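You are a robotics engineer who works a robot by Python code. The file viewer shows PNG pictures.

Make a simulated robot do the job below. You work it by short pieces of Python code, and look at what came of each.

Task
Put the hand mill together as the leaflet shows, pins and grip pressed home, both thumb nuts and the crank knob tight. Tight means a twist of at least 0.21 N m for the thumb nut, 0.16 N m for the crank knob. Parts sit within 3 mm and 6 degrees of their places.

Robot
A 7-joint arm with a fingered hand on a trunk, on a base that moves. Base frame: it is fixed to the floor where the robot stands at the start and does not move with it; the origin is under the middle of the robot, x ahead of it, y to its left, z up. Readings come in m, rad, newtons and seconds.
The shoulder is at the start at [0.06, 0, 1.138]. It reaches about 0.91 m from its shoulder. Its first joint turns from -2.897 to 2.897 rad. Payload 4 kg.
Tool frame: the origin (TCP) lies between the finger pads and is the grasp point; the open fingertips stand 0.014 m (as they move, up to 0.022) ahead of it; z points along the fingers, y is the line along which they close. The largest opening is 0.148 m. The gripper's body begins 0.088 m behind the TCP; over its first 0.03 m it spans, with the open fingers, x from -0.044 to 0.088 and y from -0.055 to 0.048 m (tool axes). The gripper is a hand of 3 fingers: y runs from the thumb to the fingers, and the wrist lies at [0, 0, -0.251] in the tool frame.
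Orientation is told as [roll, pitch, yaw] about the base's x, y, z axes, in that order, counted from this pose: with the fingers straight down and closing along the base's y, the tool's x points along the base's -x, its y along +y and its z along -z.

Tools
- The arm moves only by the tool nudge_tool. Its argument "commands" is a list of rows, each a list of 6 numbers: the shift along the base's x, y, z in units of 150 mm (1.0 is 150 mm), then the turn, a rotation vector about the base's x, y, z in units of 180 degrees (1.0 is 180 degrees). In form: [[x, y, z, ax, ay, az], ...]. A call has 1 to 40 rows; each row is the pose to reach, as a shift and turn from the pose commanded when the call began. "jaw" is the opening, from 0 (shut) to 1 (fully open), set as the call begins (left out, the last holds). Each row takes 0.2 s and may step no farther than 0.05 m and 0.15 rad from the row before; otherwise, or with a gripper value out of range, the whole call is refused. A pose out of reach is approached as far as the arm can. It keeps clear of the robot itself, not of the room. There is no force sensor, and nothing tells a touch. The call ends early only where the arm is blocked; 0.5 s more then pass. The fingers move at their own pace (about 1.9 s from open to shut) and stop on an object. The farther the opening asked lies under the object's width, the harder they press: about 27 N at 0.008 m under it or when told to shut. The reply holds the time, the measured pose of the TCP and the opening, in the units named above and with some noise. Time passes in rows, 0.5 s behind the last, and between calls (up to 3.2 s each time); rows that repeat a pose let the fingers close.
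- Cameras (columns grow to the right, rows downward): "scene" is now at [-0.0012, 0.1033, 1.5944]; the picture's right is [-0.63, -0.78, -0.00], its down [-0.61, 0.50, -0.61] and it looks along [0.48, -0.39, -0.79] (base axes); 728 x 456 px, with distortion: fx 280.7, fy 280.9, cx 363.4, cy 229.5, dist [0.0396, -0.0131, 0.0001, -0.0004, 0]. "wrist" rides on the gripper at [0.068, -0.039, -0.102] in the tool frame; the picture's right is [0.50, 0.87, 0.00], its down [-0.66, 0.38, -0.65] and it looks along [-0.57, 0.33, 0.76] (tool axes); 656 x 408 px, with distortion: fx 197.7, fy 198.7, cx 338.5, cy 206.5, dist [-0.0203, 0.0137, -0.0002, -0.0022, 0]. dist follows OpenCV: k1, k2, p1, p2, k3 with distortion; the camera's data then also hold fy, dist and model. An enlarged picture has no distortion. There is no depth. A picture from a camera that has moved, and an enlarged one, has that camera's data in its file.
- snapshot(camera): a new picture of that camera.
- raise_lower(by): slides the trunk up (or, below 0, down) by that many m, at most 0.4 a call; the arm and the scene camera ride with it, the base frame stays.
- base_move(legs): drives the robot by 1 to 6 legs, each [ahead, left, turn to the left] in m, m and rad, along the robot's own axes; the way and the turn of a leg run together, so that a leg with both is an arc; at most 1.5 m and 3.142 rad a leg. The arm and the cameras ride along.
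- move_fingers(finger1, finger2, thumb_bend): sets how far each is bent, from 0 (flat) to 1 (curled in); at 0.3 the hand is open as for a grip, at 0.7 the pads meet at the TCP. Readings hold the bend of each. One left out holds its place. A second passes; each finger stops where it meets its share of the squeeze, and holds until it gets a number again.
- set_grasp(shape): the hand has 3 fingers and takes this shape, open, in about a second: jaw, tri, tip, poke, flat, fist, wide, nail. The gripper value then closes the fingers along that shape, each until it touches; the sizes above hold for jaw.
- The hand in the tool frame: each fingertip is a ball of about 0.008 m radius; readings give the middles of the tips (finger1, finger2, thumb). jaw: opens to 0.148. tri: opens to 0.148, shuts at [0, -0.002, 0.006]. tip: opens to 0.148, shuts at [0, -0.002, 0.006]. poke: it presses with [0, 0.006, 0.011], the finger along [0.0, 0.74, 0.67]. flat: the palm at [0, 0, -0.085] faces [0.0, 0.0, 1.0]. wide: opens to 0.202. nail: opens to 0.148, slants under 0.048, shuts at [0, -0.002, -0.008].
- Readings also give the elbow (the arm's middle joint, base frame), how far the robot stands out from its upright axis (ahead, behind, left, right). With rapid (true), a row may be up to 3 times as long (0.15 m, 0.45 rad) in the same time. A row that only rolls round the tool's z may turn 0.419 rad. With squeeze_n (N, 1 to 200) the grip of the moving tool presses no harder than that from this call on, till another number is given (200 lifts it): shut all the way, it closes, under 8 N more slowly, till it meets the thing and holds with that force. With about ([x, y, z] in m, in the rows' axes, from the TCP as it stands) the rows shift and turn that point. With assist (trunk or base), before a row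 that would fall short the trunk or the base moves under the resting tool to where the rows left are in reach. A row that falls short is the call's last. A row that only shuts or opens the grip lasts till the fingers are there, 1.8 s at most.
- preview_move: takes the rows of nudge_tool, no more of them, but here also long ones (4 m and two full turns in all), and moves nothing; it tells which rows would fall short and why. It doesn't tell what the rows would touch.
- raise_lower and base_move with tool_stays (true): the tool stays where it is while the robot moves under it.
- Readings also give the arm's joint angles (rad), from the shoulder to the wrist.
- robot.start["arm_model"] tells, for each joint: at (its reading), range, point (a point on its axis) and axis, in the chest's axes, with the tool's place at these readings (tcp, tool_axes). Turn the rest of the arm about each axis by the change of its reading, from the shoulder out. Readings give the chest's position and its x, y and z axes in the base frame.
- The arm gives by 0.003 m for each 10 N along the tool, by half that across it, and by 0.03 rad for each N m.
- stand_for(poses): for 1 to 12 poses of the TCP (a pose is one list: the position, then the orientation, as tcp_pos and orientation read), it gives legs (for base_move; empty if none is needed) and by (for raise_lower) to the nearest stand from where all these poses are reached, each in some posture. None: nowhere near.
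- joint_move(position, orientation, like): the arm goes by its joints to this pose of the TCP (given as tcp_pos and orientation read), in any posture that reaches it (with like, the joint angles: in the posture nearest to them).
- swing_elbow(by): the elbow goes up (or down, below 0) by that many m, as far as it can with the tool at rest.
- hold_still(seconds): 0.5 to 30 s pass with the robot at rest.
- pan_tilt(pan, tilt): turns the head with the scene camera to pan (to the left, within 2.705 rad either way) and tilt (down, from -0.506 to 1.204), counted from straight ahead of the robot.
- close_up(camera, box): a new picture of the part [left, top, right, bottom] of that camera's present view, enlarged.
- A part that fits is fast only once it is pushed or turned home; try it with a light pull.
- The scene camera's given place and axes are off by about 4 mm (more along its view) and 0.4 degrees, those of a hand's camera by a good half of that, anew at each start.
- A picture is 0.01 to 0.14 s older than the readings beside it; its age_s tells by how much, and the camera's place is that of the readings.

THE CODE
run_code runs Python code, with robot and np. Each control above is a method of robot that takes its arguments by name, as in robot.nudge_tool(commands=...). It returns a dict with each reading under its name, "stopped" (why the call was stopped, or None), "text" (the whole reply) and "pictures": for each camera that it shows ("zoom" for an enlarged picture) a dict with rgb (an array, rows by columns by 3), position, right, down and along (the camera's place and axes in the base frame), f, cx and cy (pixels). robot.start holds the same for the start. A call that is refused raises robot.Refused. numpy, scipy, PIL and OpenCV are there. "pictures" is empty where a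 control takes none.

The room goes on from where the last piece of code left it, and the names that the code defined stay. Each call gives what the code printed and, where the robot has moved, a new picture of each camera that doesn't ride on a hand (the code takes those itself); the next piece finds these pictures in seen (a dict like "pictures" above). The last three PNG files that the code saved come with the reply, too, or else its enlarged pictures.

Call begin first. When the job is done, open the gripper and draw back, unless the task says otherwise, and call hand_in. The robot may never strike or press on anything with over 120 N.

Request:
begin()

```text
The code runs in /workdir/runs/start0.
t: 0.0
tcp_pos: [0.0422, -0.3222, 1.2073]
orientation: [0.0, 0.0, 0.0]
grip_width: 0.1479
shape: jaw
bend: [0.3, 0.3, 0.3]
fingertips: [[0.0704, 0.0409, 0.0061], [-0.0709, 0.04, 0.0068], [0.0002, -0.0826, 0.0058]]
joint angles: [-0.103, -0.682, -1.098, 1.857, -0.597, 1.627, -2.492]
elbow: [-0.1378, -0.0519, 1.4102]
trunk travel left (down, up): [-0.573, 0.017]
robot x, y, heading: [0.0024, -0.0004, 0.007]
stands out: [0.261, 0.285, 0.311, 0.412]
chest position: [-0.0003, 0.0005, 1.1375]
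chest axes: [[1.0, 0.0, 0.0001], [0.0, 1.0, 0.0], [-0.0001, 0.0, 1.0]]
head pan, tilt: [-0.679, 0.909]
at 0 s; pictures: scene
```

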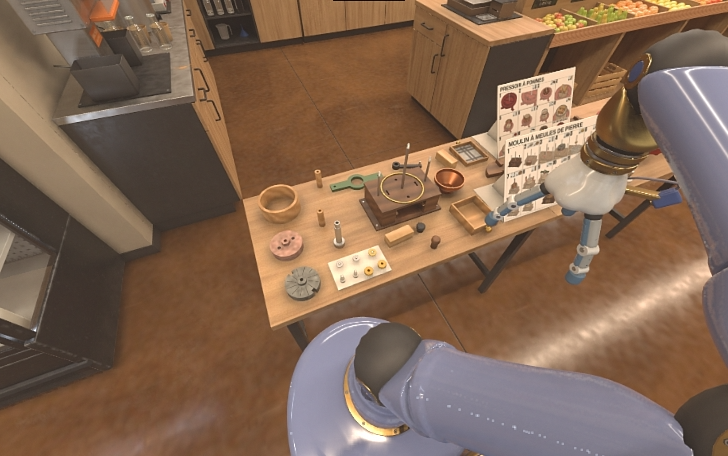

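```python
import json
print(robot.start.keys())
for k,v in robot.start.items():
    if k not in('pictures','text'): print(k, v)
print({k:{a:b for a,b in v.items() if a!='rgb'} for k,v in robot.start['pictures'].items()})
from PIL import Image
def save(p,name):
    Image.fromarray(p['rgb']).save(name)
r=robot.close_up(camera='scene',box=[240,130,500,330]); save(r['pictures']['zoom'],'a.png')
print({a:b for a,b in r['pictures']['zoom'].items() if a!='rgb'}, r['pictures']['zoom']['rgb'].shape)
r=robot.close_up(camera='scene',box=[470,60,630,230]); save(r['pictures']['zoom'],'b.png')
r=robot.snapshot(camera='wrist'); save(r['pictures']['wrist'],'c.png')
```

```text
dict_keys(['stopped', 'text', 't', 'tcp_pos', 'orientation', 'grip_width', 'shape', 'bend', 'fingertips', 'joint angles', 'elbow', 'trunk travel left (down, up)', 'robot x, y, heading', 'stands out', 'chest position', 'chest axes', 'head pan, tilt', 'pictures', 'arm_model'])
stopped None
t 0.0
tcp_pos [0.0422, -0.3222, 1.2073]
orientation [0.0, 0.0, 0.0]
grip_width 0.1479
shape jaw
bend [0.3, 0.3, 0.3]
fingertips [[0.0704, 0.0409, 0.0061], [-0.0709, 0.04, 0.0068], [0.0002, -0.0826, 0.0058]]
joint angles [-0.103, -0.682, -1.098, 1.857, -0.597, 1.627, -2.492]
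elbow [-0.1378, -0.0519, 1.4102]
trunk travel left (down, up) [-0.573, 0.017]
robot x, y, heading [0.0024, -0.0004, 0.007]
stands out [0.261, 0.285, 0.311, 0.412]
chest position [-0.0003, 0.0005, 1.1375]
chest axes [[1.0, 0.0, 0.0001], [0.0, 1.0, 0.0], [-0.0001, 0.0, 1.0]]
head pan, tilt [-0.679, 0.909]
arm_model {'at': [-0.10315, -0.68312, -1.09711, 1.85773, -0.5976, 1.62734, -2.49285], 'range': [[-2.86234, 2.86234], [-1.46608, 2.05949], [-2.56563, 2.56563], [0.03491, 2.56563], [-2.86234, 2.86234], [-2.00713, 2.00713], [-3.00197, 3.00197]], 'point': [[0.0601, 0.0, -0.1617], [0.0601, 0.0, 0.0002], [-0.0033, -0.0066, 0.0785], [-0.135, -0.0529, 0.2718], [-0.09, -0.1463, 0.3078], [0.0427, -0.3212, 0.3202], [0.0427, -0.3212, 0.2502]], 'axis': [[-0.0001, 0.0, -1.0], [-0.103, 0.9947, 0.0], [-0.6278, -0.065, 0.7757], [0.6396, 0.5248, 0.5616], [0.6031, -0.7956, 0.0566], [0.7969, 0.6041, -0.0002], [-0.0001, -0.0002, -1.0]], 'slides': [False, False, False, False, False, False, False], 'tcp': [0.0426, -0.3213, 0.0696], 'tool_axes': [[-1.0, 0.0001, 0.0001], [0.0001, 1.0, -0.0002], [-0.0001, -0.0002, -1.0]]}
{'scene': {'position': array([-1.2000e-03,  1.0330e-01,  1.5944e+00]), 'right': array([-6.279e-01, -7.783e-01, -1.000e-04]), 'down': array([-0.6142,  0.4956, -0.6141]), 'along': array([ 0.478 , -0.3856, -0.7892]), 'f': 280.7, 'cx': 363.4, 'cy': 229.5, 'fy': 280.9, 'dist': array([ 0.0396, -0.0131,  0.0001, -0.0004,  0.    ]), 'model': 'radial', 'age_s': 0.088}, 'wrist': {'position': array([-0.0268, -0.3597,  1.3087]), 'right': array([-5.00e-01,  8.66e-01, -8.00e-04]), 'down': array([0.6557, 0.3791, 0.6529]), 'along': array([ 0.5657,  0.326 , -0.7574]), 'f': 197.7, 'cx': 338.5, 'cy': 206.5, 'fy': 198.7, 'dist': array([-0.0203,  0.0137, -0.0002, -0.0022,  0.    ]), 'model': 'radial',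 'age_s': 0.098}}
{'position': array([-1.2000e-03,  1.0330e-01,  1.5944e+00]), 'right': array([-6.279e-01, -7.783e-01, -1.000e-04]), 'down': array([-0.6142,  0.4956, -0.6141]), 'along': array([ 0.478 , -0.3856, -0.7892]), 'f': 640.1, 'cx': 349.0, 'cy': 225.5, 'age_s': 0.088} (453, 728, 3)
at 0 s; pictures: a.png, b.png, c.png
```

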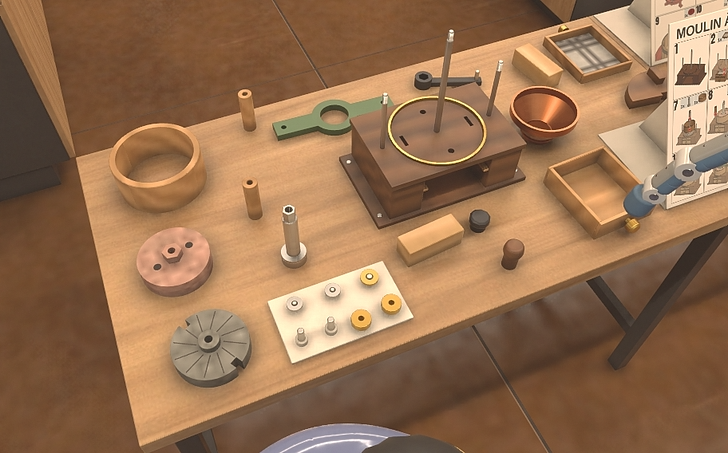

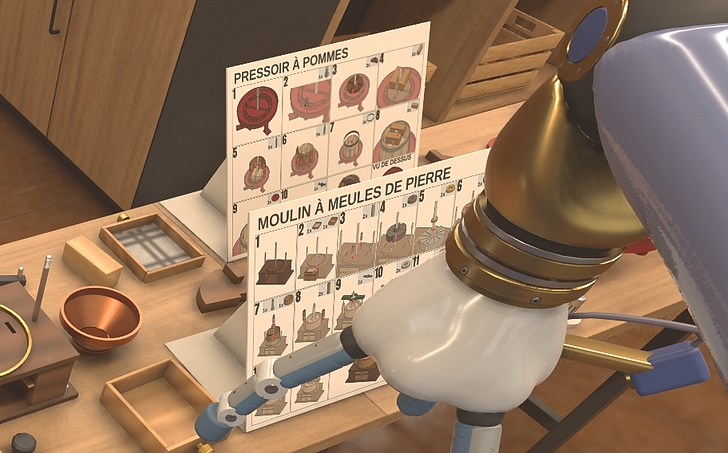

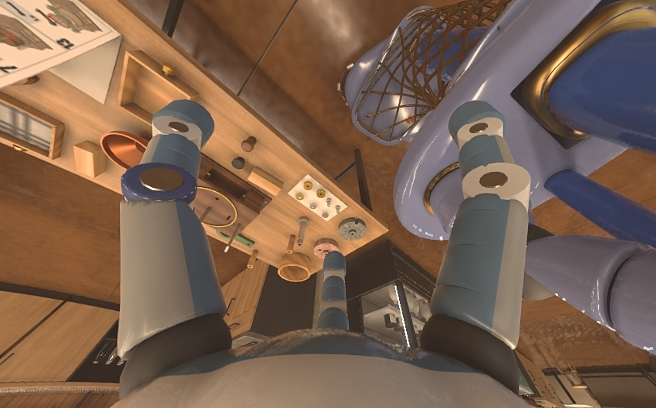

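```python
import cv2
from scipy.spatial.transform import Rotation as Rot
np.set_printoptions(precision=4,suppress=True)
def ray(p,u,v):
    if 'dist' in p and p.get('dist') is not None:
        K=np.array([[p['f'],0,p['cx']],[0,p.get('fy',p['f']),p['cy']],[0,0,1.]])
        x,y=cv2.undistortPoints(np.array([[[u,v]]],float),K,np.array(p['dist'],float))[0,0]
    else:
        x=(u-p['cx'])/p['f']; y=(v-p['cy'])/p.get('fy',p['f'])
    d=np.array(p['along'])+x*np.array(p['right'])+y*np.array(p['down'])
    return np.array(p['position']),d/np.linalg.norm(d)
def onz(p,u,v,z):
    o,d=ray(p,u,v); return o+d*(z-o[2])/d[2]
def proj(p,X):
    X=np.array(X,float)-np.array(p['position'])
    c=np.array([X@np.array(p['right']),X@np.array(p['down']),X@np.array(p['along'])])
    x,y=c[0]/c[2],c[1]/c[2]
    if 'dist' in p and p.get('dist') is not None:
        k1,k2,p1,p2,k3=p['dist']; r2=x*x+y*y; k=1+k1*r2+k2*r2*r2+k3*r2**3
        x,y=x*k+2*p1*x*y+p2*(r2+2*x*x), y*k+p1*(r2+2*y*y)+2*p2*x*y
    return np.array([p['cx']+p['f']*x,p['cy']+p.get('fy',p['f'])*y])
def tri(obs):
    A=np.zeros((3,3));b=np.zeros(3);rs=[]
    for p,u,v in obs:
        o,d=ray(p,u,v);M=np.eye(3)-np.outer(d,d);A+=M;b+=M@o;rs.append((o,M))
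    X=np.linalg.solve(A,b)
    return X,[round(float(np.linalg.norm(M@(X-o))),4) for o,M in rs]
S0=robot.start['pictures']['scene'];W0=robot.start['pictures']['wrist']
print(tri([(S0,302,281),(W0,351,228)]))
print(tri([(S0,286,241),(W0,325,246)]))
print(tri([(S0,435,240),(W0,249,143)]))
for uv in [(272,327),(243,200),(560,200),(402,186),(302,281),(502,222),(505,142)]:
    print(uv,onz(S0,*uv,0.75))
```

```text
(array([ 0.4704, -0.0142,  0.7461]), [0.0013, 0.0013])
(array([ 0.6437, -0.0512,  0.7425]), [0.0082, 0.0082])
(array([ 0.2942, -0.4635,  0.7785]), [0.0014, 0.0014])
(272, 327) [0.3949 0.1338 0.75  ]
(243, 200) [ 0.9412 -0.0201  0.75  ]
(560, 200) [ 0.1249 -1.0297  0.75  ]
(402, 186) [ 0.5908 -0.5889  0.75  ]
(302, 281) [ 0.4697 -0.0142  0.75  ]
(502, 222) [ 0.2028 -0.7487  0.75  ]
(505, 142) [ 0.4968 -1.2002  0.75  ]
at 0 s; pictures: none, as the robot has not moved
```

```python
R0=np.diag([-1.,1,-1])
def o2R(o): return Rot.from_euler('xyz',o).as_matrix()@R0
def R2o(R): return Rot.from_matrix(R@R0.T).as_euler('xyz')
pv=robot.preview_move(commands=[[0.33/0.15,0.32/0.15,0,0,0,0]])
print(pv['text'])
rows=[[0.33/0.15*k/12,0.32/0.15*k/12,0,0,0,0] for k in range(1,13)]
r=robot.nudge_tool(commands=rows)
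print(r['text']); print(r.keys())
r=robot.close_up(camera='scene',box=[485,110,615,230]); save(r['pictures']['zoom'],'b.png')
```

```text
every row is in reach
fingertips at the last pose, as now bent (base frame): [[0.302, 0.04, 1.201], [0.444, 0.04, 1.201], [0.373, -0.083, 1.201]]
t: 3.0
tcp_pos: [0.3733, 0.0001, 1.2065]
orientation: [-0.002, 0.002, 0.0]
grip_width: 0.1479
shape: jaw
bend: [0.3, 0.3, 0.3]
fingertips: [[0.0704, 0.0409, 0.0061], [-0.0709, 0.04, 0.0068], [0.0002, -0.0826, 0.0058]]
joint angles: [-0.232, -0.143, -0.206, 1.885, -0.031, 1.4, -1.538]
elbow: [0.049, -0.0118, 1.4727]
joints allow a turn about the tool's z of: [4.538, -1.396]
trunk travel left (down, up): [-0.573, 0.017]
robot x, y, heading: [0.0023, -0.0004, 0.007]
stands out: [0.456, 0.285, 0.311, 0.261]
chest position: [-0.0002, 0.0006, 1.1375]
chest axes: [[1.0, 0.0, 0.0], [0.0, 1.0, -0.0001], [0.0, 0.0001, 1.0]]
head pan, tilt: [-0.679, 0.909]
dict_keys(['stopped', 'text', 't', 'tcp_pos', 'orientation', 'grip_width', 'shape', 'bend', 'fingertips', 'joint angles', 'elbow', "joints allow a turn about the tool's z of", 'trunk travel left (down, up)', 'robot x, y, heading', 'stands out', 'chest position', 'chest axes', 'head pan, tilt', 'pictures'])
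at 3 s; pictures: scene, b.png
```

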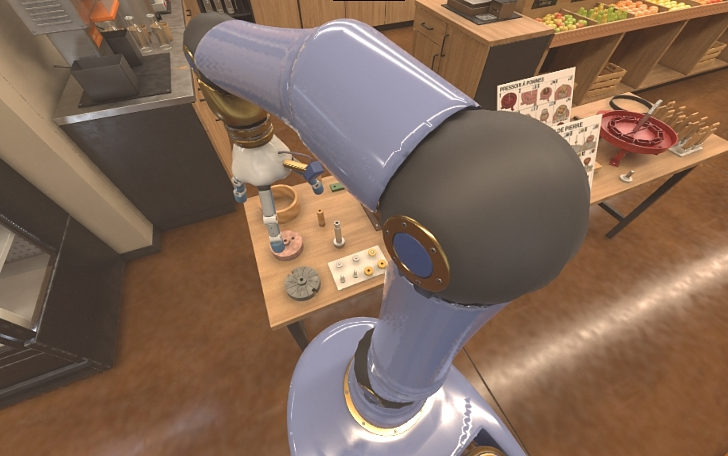

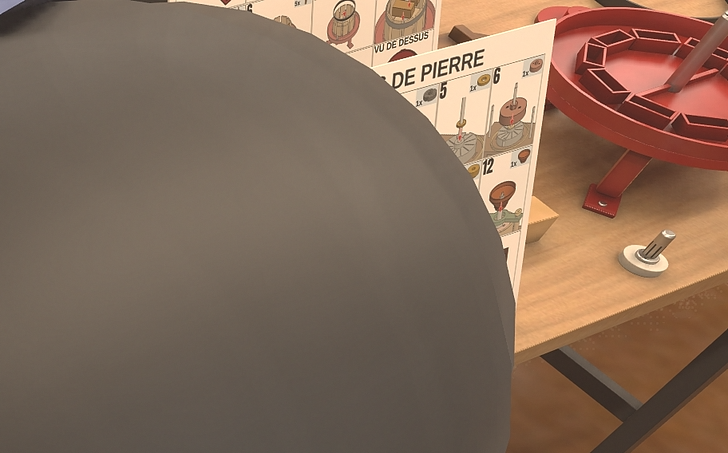

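```python
import time
ST={'last':r}
def upd(r):
    if 'tcp_pos' in r: ST['last']=r
    return r
CMD={'p':np.array([0.0422+0.33,-0.3222+0.32,1.2073]),'R':o2R([0,0,0])}
def meas(r=None):
    r=r or ST['last']; return np.array(r['tcp_pos']),o2R(r['orientation'])
def mkrows(wps,step=0.04,astep=0.12,p0=None,Rs=None):
    p0=CMD['p'] if p0 is None else p0; Rs=CMD['R'] if Rs is None else Rs
    rows=[];pa,Ra=p0,Rs
    for p,R in wps:
        p=np.array(p,float)
        rv=Rot.from_matrix(R@Ra.T).as_rotvec()
        n=max(1,int(np.ceil(max(np.linalg.norm(p-pa)/step,np.linalg.norm(rv)/astep)-1e-9)))
        for k in range(1,n+1):
            pk=pa+(p-pa)*k/n; Rk=Rot.from_rotvec(rv*k/n).as_matrix()@Ra
            rows.append((pk,Rk))
        pa,Ra=p,R
    return rows
def torow(pk,Rk):
    return [float(x) for x in list((pk-CMD['p'])/0.15)+list(Rot.from_matrix(Rk@CMD['R'].T).as_rotvec()/np.pi)]
r=robot.nudge_tool(commands=[[-0.2/0.15*k/12,0.36/0.15*k/12,0,0,0,0] for k in range(1,13)]);upd(r)
print(r['text'])
r=robot.close_up(camera='scene',box=[485,110,615,230]); save(r['pictures']['zoom'],'b.png')
```

```text
t: 5.9
tcp_pos: [0.173, 0.3572, 1.2076]
orientation: [-0.005, 0.0, 0.0]
grip_width: 0.1479
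shape: jaw
bend: [0.3, 0.3, 0.3]
fingertips: [[0.0704, 0.0409, 0.0061], [-0.0709, 0.04, 0.0068], [0.0002, -0.0826, 0.0058]]
joint angles: [-0.672, 0.051, 0.623, 1.686, -0.033, 1.417, -0.271]
elbow: [0.0831, 0.0451, 1.4728]
joints allow a turn about the tool's z of: [3.142, -2.618]
trunk travel left (down, up): [-0.573, 0.017]
robot x, y, heading: [0.0024, -0.0004, 0.007]
stands out: [0.261, 0.285, 0.41, 0.261]
chest position: [-0.0002, 0.0006, 1.1375]
chest axes: [[1.0, 0.0, 0.0], [0.0, 1.0, -0.0001], [0.0, 0.0001, 1.0]]
head pan, tilt: [-0.679, 0.909]
at 6 s; pictures: scene, b.png
```

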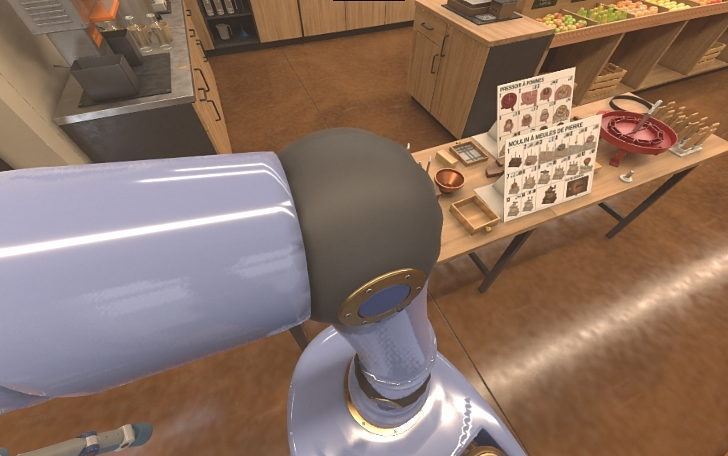

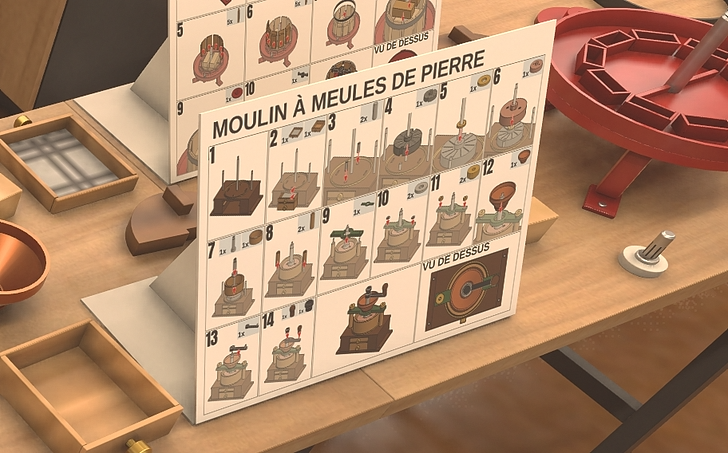

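```python
S1=seen['scene']
for uv in [(503,222),(591,192),(272,327),(243,200),(520,233),(700,165)]:
    print(uv,onz(S1,*uv,0.73))
r=robot.pan_tilt(pan=-1.9,tilt=0.9);upd(r)
print({a:b for a,b in r['pictures']['scene'].items() if a!='rgb'})
```

```text
(503, 222) [ 0.2051 -0.7718  0.73  ]
(591, 192) [ 0.0706 -1.2012  0.73  ]
(272, 327) [0.4042 0.1346 0.73  ]
(243, 200) [ 0.9634 -0.023   0.73  ]
(520, 233) [ 0.1329 -0.7745  0.73  ]
(700, 165) [-0.1565 -1.7577  0.73  ]
Traceback (most recent call last):
  File "code5", line 6, in <module>
    print({a:b for a,b in r['pictures']['scene'].items() if a!='rgb'})
                          ~~~~~~~~~~~~~^^^^^^^^^
KeyError: 'scene'
at 8 s; pictures: scene
```

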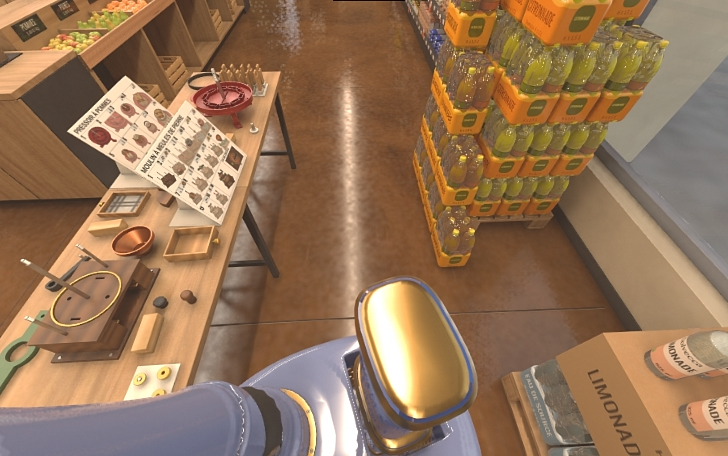

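```python
S2=seen['scene']
print({a:b for a,b in S2.items() if a!='rgb'})
for uv in [(437,267),(469,264),(547,228),(502,378),(560,345),(277,277),(295,169),(413,160)]:
    print(uv,onz(S2,*uv,0.0))
for uv in [(281,73),(236,240),(195,385),(222,223),(248,155)]:
    print(uv,onz(S2,*uv,0.73))
```

```text
{'position': array([-0.0846,  0.079 ,  1.5949]), 'right': array([-0.9466,  0.3223, -0.0001]), 'down': array([ 0.2528,  0.7426, -0.6202]), 'along': array([-0.1998, -0.5871, -0.7844]), 'f': 280.7, 'cx': 363.4, 'cy': 229.5, 'fy': 280.9, 'dist': array([ 0.0396, -0.0131,  0.0001, -0.0004,  0.    ]), 'model': 'radial', 'age_s': 0.08}
(437, 267) [-0.8455 -0.6643  0.    ]
(469, 264) [-1.0546 -0.6178  0.    ]
(547, 228) [-1.7426 -0.703   0.    ]
(502, 378) [-0.8458  0.0152  0.    ]
(560, 345) [-1.2384 -0.0229  0.    ]
(277, 277) [ 0.1534 -0.9275  0.    ]
(295, 169) [-0.1442 -1.9401  0.    ]
(413, 160) [-1.1678 -1.723   0.    ]
(281, 73) [-0.2109 -2.0446  0.73  ]
(236, 240) [ 0.168  -0.6759  0.73  ]
(195, 385) [ 0.2963 -0.2094  0.73  ]
(222, 223) [ 0.2149 -0.7801  0.73  ]
(248, 155) [ 0.0816 -1.1929  0.73  ]
at 8 s; pictures: none, as the robot has not moved
```

```python
r=robot.joint_move(position=[0.0422,-0.3222,1.2073],orientation=[0,0,0],like=robot.start['joint angles']);upd(r)
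print(r['text'])
r=robot.base_move(legs=[[-0.08,0.02,0],[0,0,-0.293],[0,-1.0,0]]);upd(r)
print(r['text'])
r=robot.pan_tilt(pan=0,tilt=0.9);upd(r)
```

```text
t: 10.7
tcp_pos: [0.0731, -0.3131, 1.2172]
orientation: [-0.007, -0.03, -0.021]
grip_width: 0.1479
shape: jaw
bend: [0.3, 0.3, 0.3]
fingertips: [[0.0704, 0.0409, 0.0061], [-0.0709, 0.04, 0.0068], [0.0002, -0.0826, 0.0058]]
joint angles: [-0.152, -0.689, -1.044, 1.854, -0.567, 1.637, -2.382]
elbow: [-0.1343, -0.0625, 1.4077]
trunk travel left (down, up): [-0.573, 0.017]
robot x, y, heading: [0.0024, -0.0004, 0.007]
stands out: [0.261, 0.285, 0.299, 0.404]
chest position: [-0.0002, 0.0002, 1.137]
chest axes: [[1.0, 0.0001, 0.0], [-0.0001, 1.0, 0.0], [0.0, 0.0, 1.0]]
head pan, tilt: [-1.899, 0.902]
stopped: the arm was blocked (arm near the robot's body); the commanded pose is now the measured one
t: 19.4
tcp_pos: [-0.3831, -1.2815, 1.2178]
orientation: [-0.006, -0.029, -0.304]
grip_width: 0.1479
shape: jaw
bend: [0.3, 0.3, 0.3]
fingertips: [[0.0704, 0.0409, 0.0061], [-0.0709, 0.04, 0.0068], [0.0002, -0.0826, 0.0058]]
joint angles: [-0.152, -0.689, -1.045, 1.854, -0.567, 1.637, -2.382]
elbow: [-0.513, -0.9818, 1.4087]
trunk travel left (down, up): [-0.572, 0.018]
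robot x, y, heading: [-0.3661, -0.9589, -0.278]
stands out: [0.261, 0.336, 0.299, 0.404]
chest position: [-0.3681, -0.959, 1.1371]
chest axes: [[0.9602, -0.2794, 0.0001], [0.2794, 0.9602, -0.0002], [0.0, 0.0002, 1.0]]
head pan, tilt: [-1.899, 0.902]
at 22 s; pictures: scene
```

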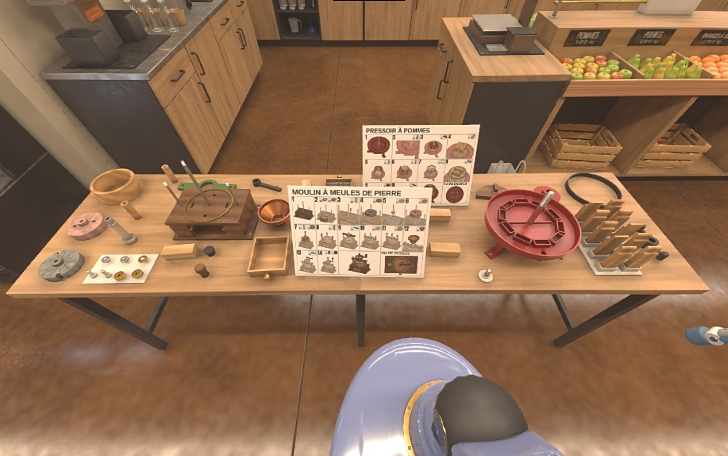

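```python
S3=seen['scene']
r=robot.raise_lower(by=-0.4);upd(r)
r=robot.pan_tilt(pan=0,tilt=0.5);upd(r)
print(r['text'])
```

```text
t: 23.5
tcp_pos: [-0.3839, -1.2805, 1.2148]
orientation: [-0.006, -0.029, -0.304]
grip_width: 0.1479
shape: jaw
bend: [0.3, 0.3, 0.3]
fingertips: [[0.0704, 0.0409, 0.0061], [-0.0709, 0.04, 0.0068], [0.0002, -0.0826, 0.0058]]
joint angles: [-0.152, -0.691, -1.047, 1.861, -0.569, 1.632, -2.382]
elbow: [-0.5142, -0.9783, 1.4075]
trunk travel left (down, up): [-0.57, 0.02]
robot x, y, heading: [-0.366, -0.9588, -0.278]
stands out: [0.261, 0.336, 0.329, 0.404]
chest position: [-0.3681, -0.9591, 1.1371]
chest axes: [[0.9602, -0.2794, 0.0001], [0.2794, 0.9602, 0.0], [-0.0001, 0.0, 1.0]]
head pan, tilt: [-0.002, 0.499]
at 23 s; pictures: scene
```

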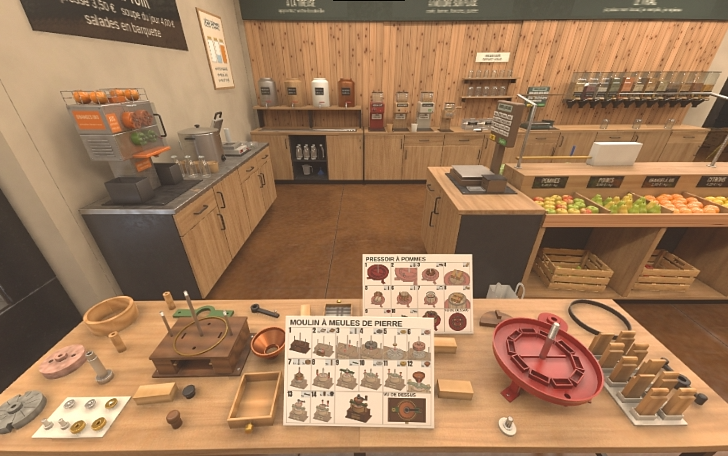

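```python
r=robot.raise_lower(by=-0.05);upd(r)
print(r['text'])
```

```text
t: 24.1
tcp_pos: [-0.3827, -1.2814, 1.2107]
orientation: [-0.006, -0.029, -0.303]
grip_width: 0.1479
shape: jaw
bend: [0.3, 0.3, 0.3]
fingertips: [[0.0704, 0.0409, 0.0061], [-0.0709, 0.04, 0.0068], [0.0002, -0.0826, 0.0058]]
joint angles: [-0.15, -0.688, -1.047, 1.859, -0.569, 1.632, -2.384]
elbow: [-0.5133, -0.9804, 1.4048]
out of reach, approached as far as the arm can: row 1 (row 1: the arm would meet the robot's body; short by 0.046 m and 0.0 rad)
trunk travel left (down, up): [-0.566, 0.024]
robot x, y, heading: [-0.366, -0.9588, -0.278]
stands out: [0.261, 0.336, 0.329, 0.405]
chest position: [-0.3662, -0.9597, 1.133]
chest axes: [[0.9602, -0.2794, 0.0001], [0.2794, 0.9602, 0.0], [-0.0001, 0.0, 1.0]]
head pan, tilt: [-0.002, 0.499]
at 24 s; pictures: scene
```

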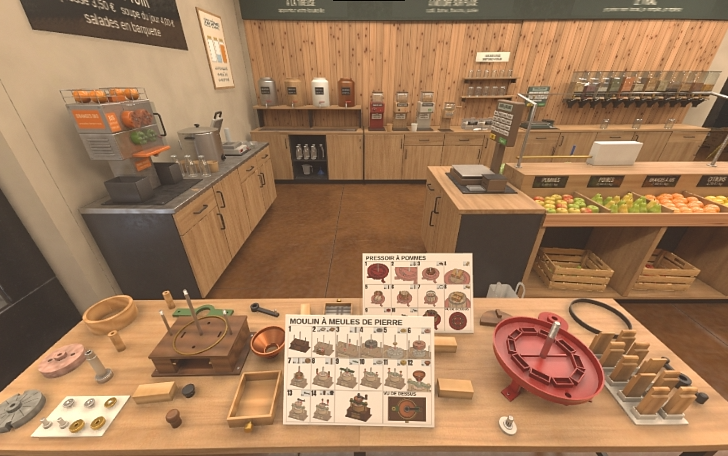

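```python
def sync(n=1):
    p,R=meas(); CMD['p']=p.copy(); CMD['R']=R.copy()
def brief(r):
    s=f"t={r['t']} p={r['tcp_pos']} o={r['orientation']} w={r['grip_width']} bend={r['bend']} q={r['joint angles']}"
    if r.get('stopped'): s+=' STOPPED: '+str(r['stopped'])
    for l in r['text'].split('\n'):
        if 'out of reach' in l or 'blocked' in l or 'short' in l: s+='\n  !! '+l
    return s
def bad(r): return bool(r.get('stopped')) or 'out of reach' in r['text'] or 'blocked' in r['text']
def runrows(rows,jaw=None,quiet=False,**kw):
    r=None
    while rows:
        ch,rows=rows[:40],rows[40:]
        a=dict(commands=[torow(*x) for x in ch]); 
        if jaw is not None: a['jaw']=jaw
        a.update(kw)
        r=upd(robot.nudge_tool(**a))
        if bad(r):
            sync(); print('MOVE CUT:',brief(r)); return r
        CMD['p'],CMD['R']=ch[-1][0].copy(),ch[-1][1].copy()
    if not quiet: print(brief(r))
    return r
def go(p=None,R=None,jaw=None,step=0.04,astep=0.12,hold=0,quiet=False,**kw):
    p=CMD['p'] if p is None else np.array(p,float); R=CMD['R'] if R is None else R
    rows=mkrows([(p,R)],step,astep); rows+= [rows[-1]]*hold
    return runrows(rows,jaw,quiet,**kw)
def Rz(a): return Rot.from_rotvec([0,0,a]).as_matrix()
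def rob(x,y,z):
    bx,by,h=ST['last']['robot x, y, heading']; return np.array([bx,by,0])+Rz(h)@np.array([x,y,z])
sync()
r=go(rob(0.12,-0.55,1.2),o2R([0,0,-0.3]))
print(r['elbow'])
r=robot.raise_lower(by=-0.35);upd(r);sync()
print(r['text'])
```

```text
t=26.0 p=[-0.4039, -1.5215, 1.2007] o=[0.007, -0.002, -0.3] w=0.1479 bend=[0.3, 0.3, 0.3] q=[-1.264, -0.908, -1.833, 0.761, -0.92, 1.883, -2.656]
[-0.4325, -1.2206, 1.33]
t: 31.0
tcp_pos: [-0.4043, -1.5229, 0.8515]
orientation: [0.003, -0.002, -0.3]
grip_width: 0.1479
shape: jaw
bend: [0.3, 0.3, 0.3]
fingertips: [[0.0704, 0.0409, 0.0061], [-0.0709, 0.04, 0.0068], [0.0002, -0.0826, 0.0058]]
joint angles: [-1.262, -0.904, -1.84, 0.766, -0.916, 1.876, -2.656]
elbow: [-0.43, -1.2222, 0.9815]
trunk travel left (down, up): [-0.216, 0.374]
robot x, y, heading: [-0.366, -0.9588, -0.278]
stands out: [0.261, 0.336, 0.329, 0.642]
chest position: [-0.3675, -0.9594, 0.7831]
chest axes: [[0.9602, -0.2794, 0.0], [0.2794, 0.9602, 0.0001], [0.0, -0.0001, 1.0]]
head pan, tilt: [-0.002, 0.499]
at 31 s; pictures: scene
```

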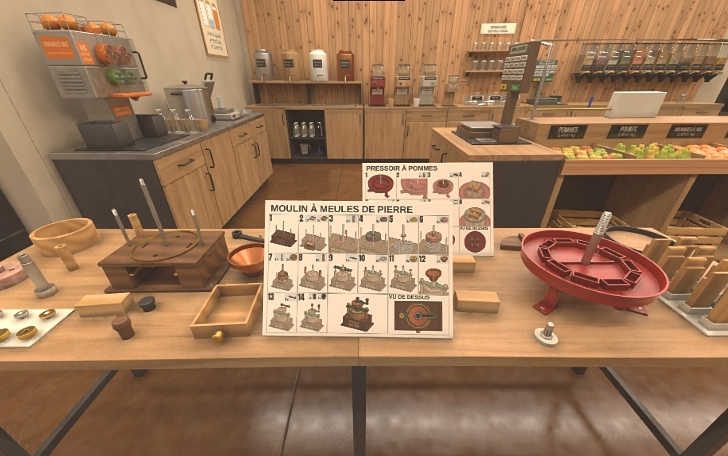

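```python
S4=seen['scene']
def zoom(cam,box,name=None,scale=1):
    r=robot.close_up(camera=cam,box=[float(b) for b in box]); p=r['pictures']['zoom']
    if name:
        im=Image.fromarray(p['rgb'])
        if scale!=1: im=im.resize((int(im.width*scale),int(im.height*scale)),Image.LANCZOS)
        im.save(name)
    return p
p=zoom('scene',[262,208,362,258],'a.png',2);print(p['f'],p['rgb'].shape)
p=zoom('scene',[355,208,455,258],'b.png',2)
p=zoom('scene',[262,248,362,298],'c.png',2)
```

```text
2055.6 (453, 728, 3)
at 31 s; pictures: a.png, b.png, c.png
```

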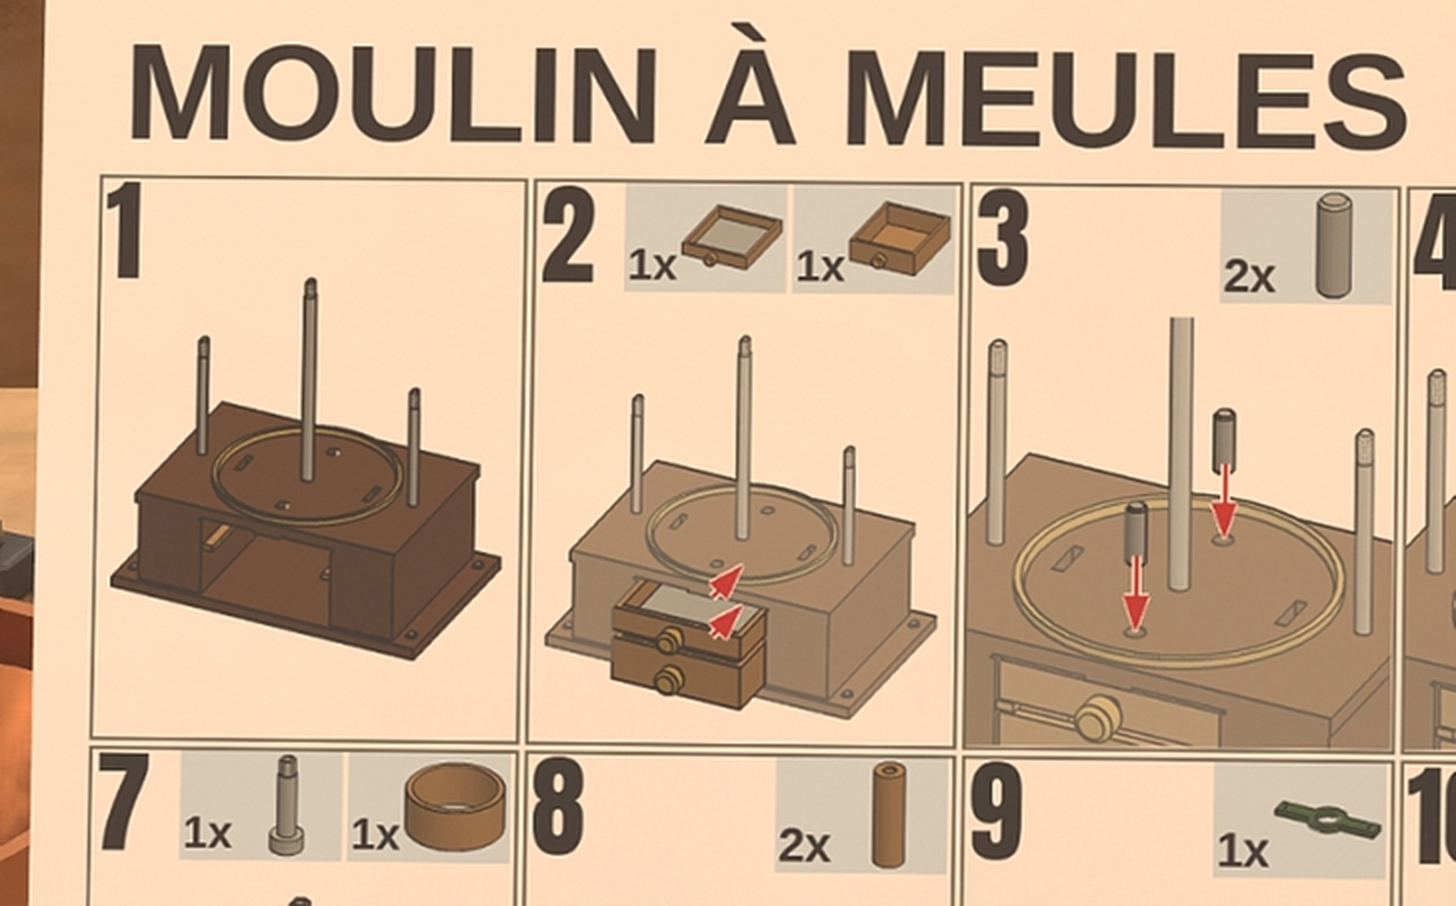

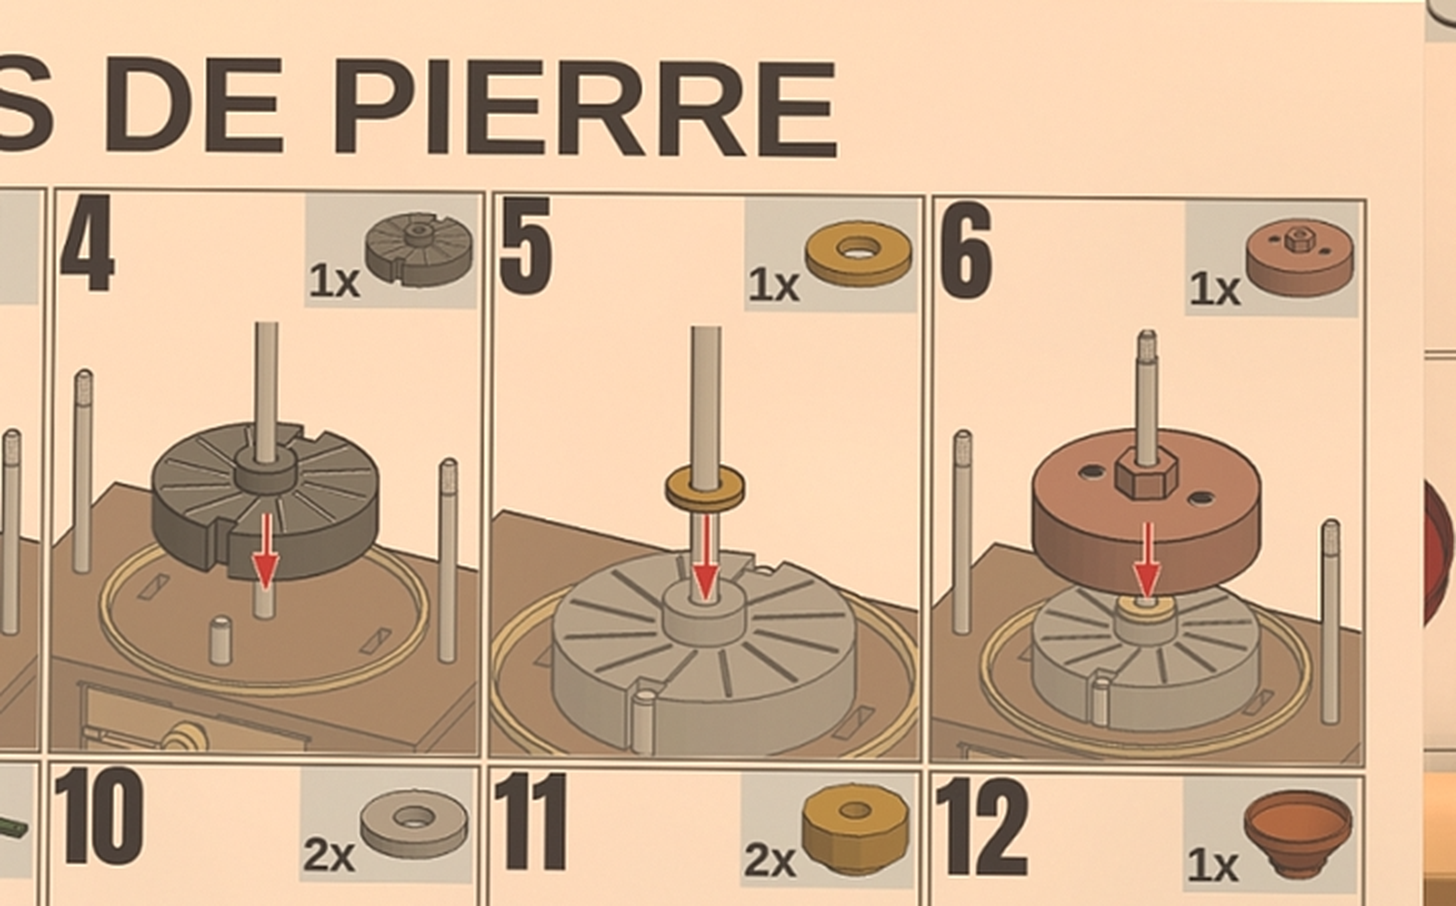

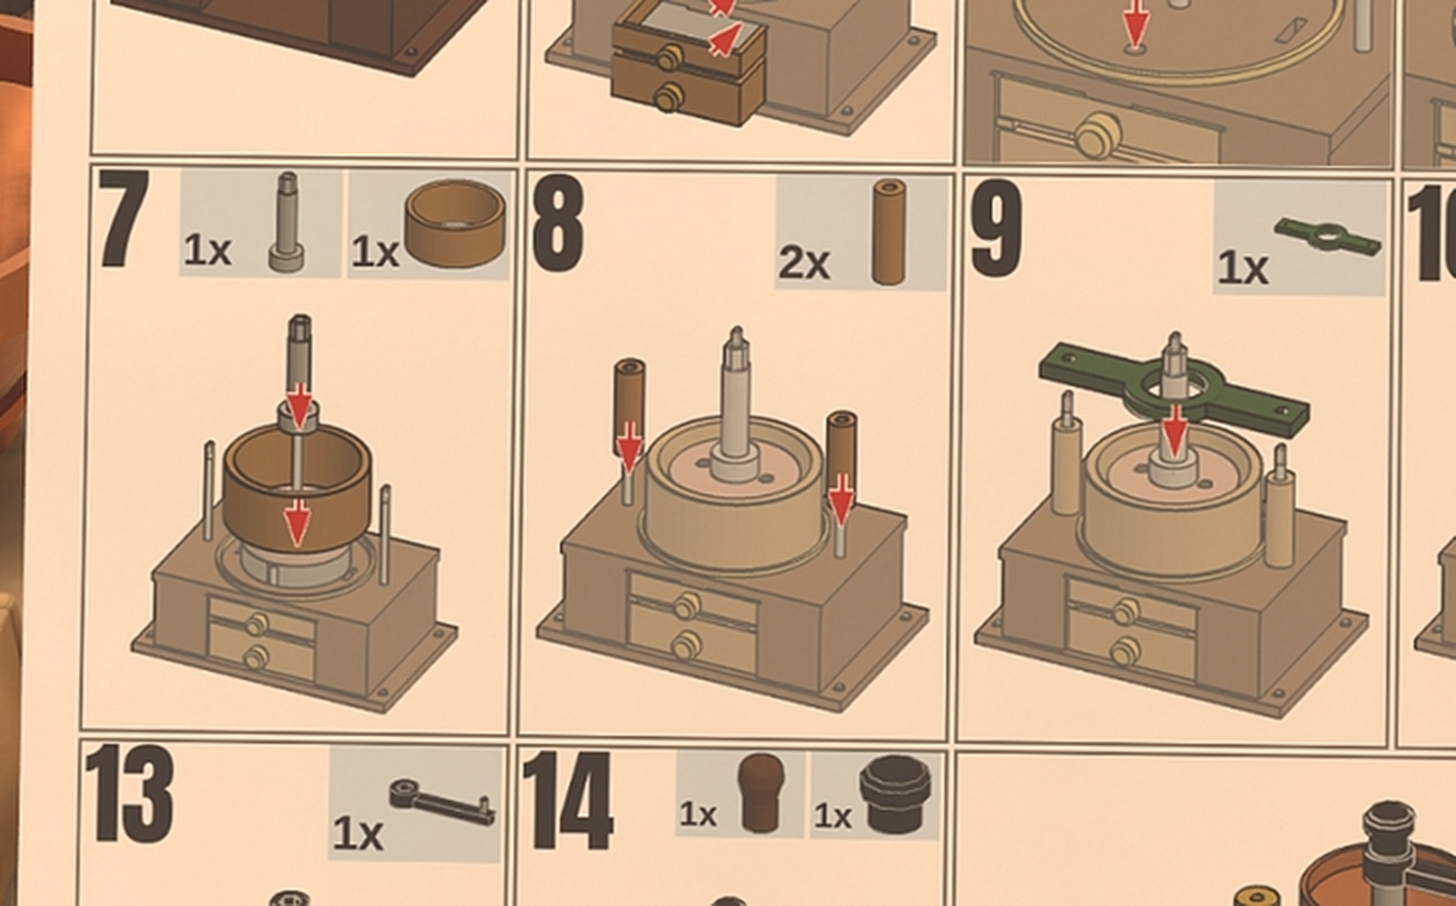

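```python
p=zoom('scene',[355,248,455,298],'a.png',2)
p=zoom('scene',[262,288,362,338],'b.png',2)
p=zoom('scene',[335,285,455,338],'c.png',2)
```

```text
at 31 s; pictures: a.png, b.png, c.png
```

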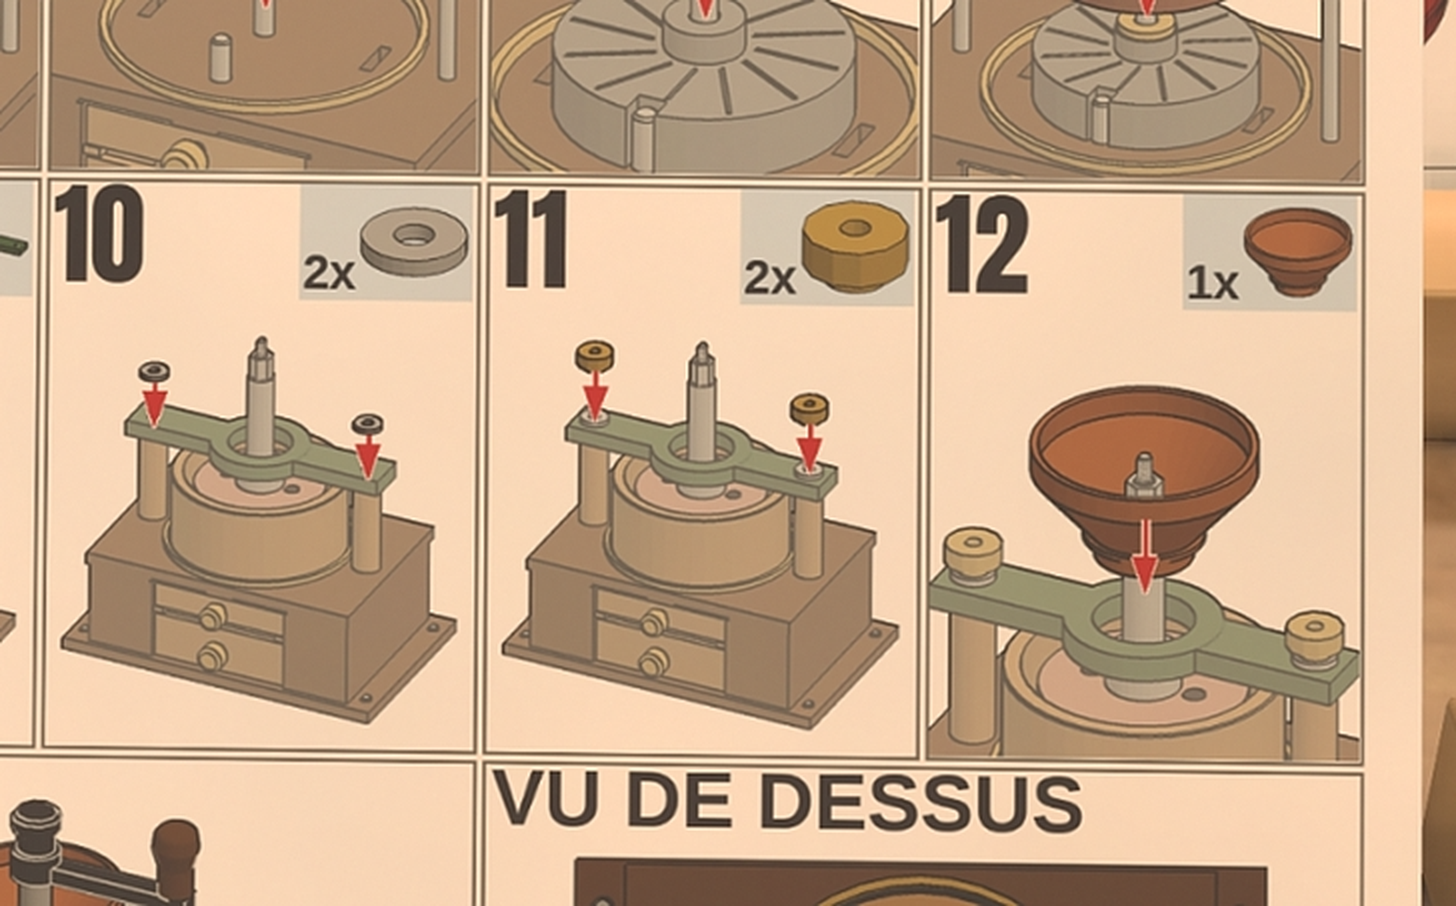

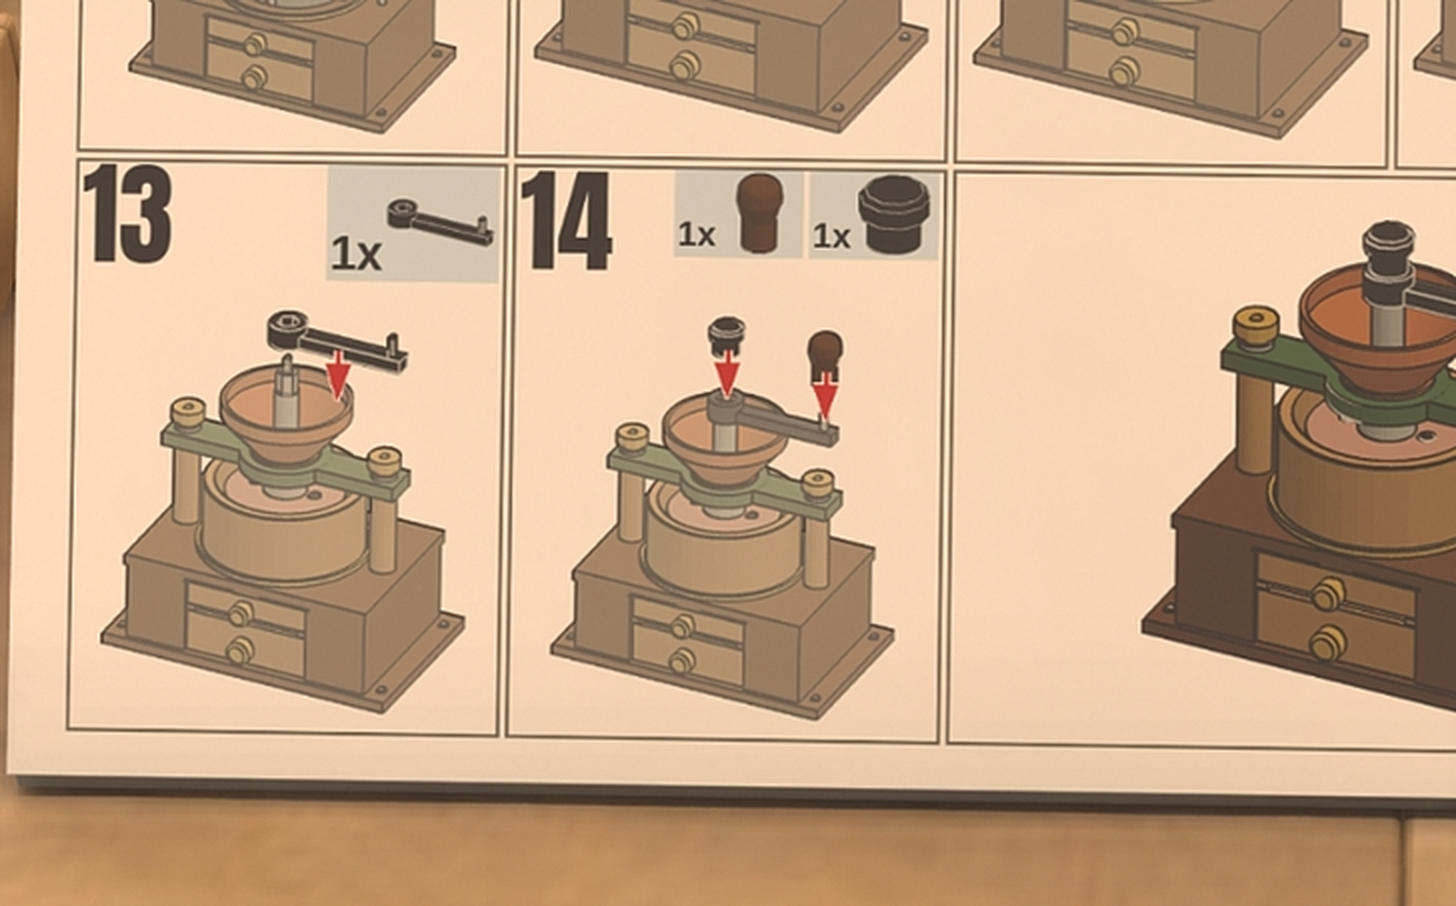

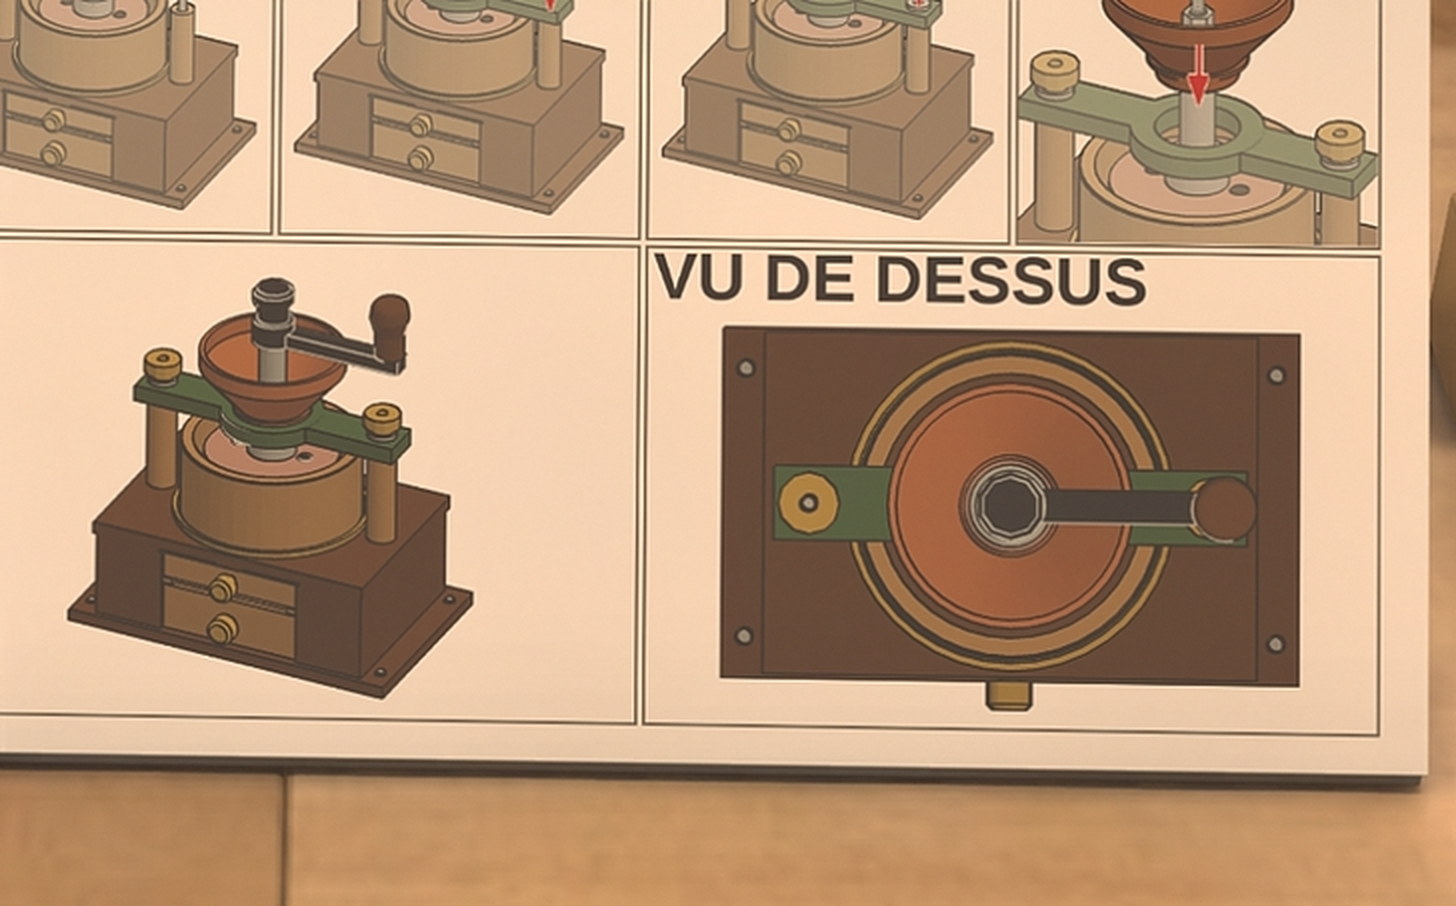

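```python
p=zoom('scene',[90,170,270,310],'a.png',2)
p=zoom('scene',[0,270,170,360],'b.png',2)
p=zoom('scene',[180,220,290,350],'c.png',2)
```

```text
at 31 s; pictures: a.png, b.png, c.png
```

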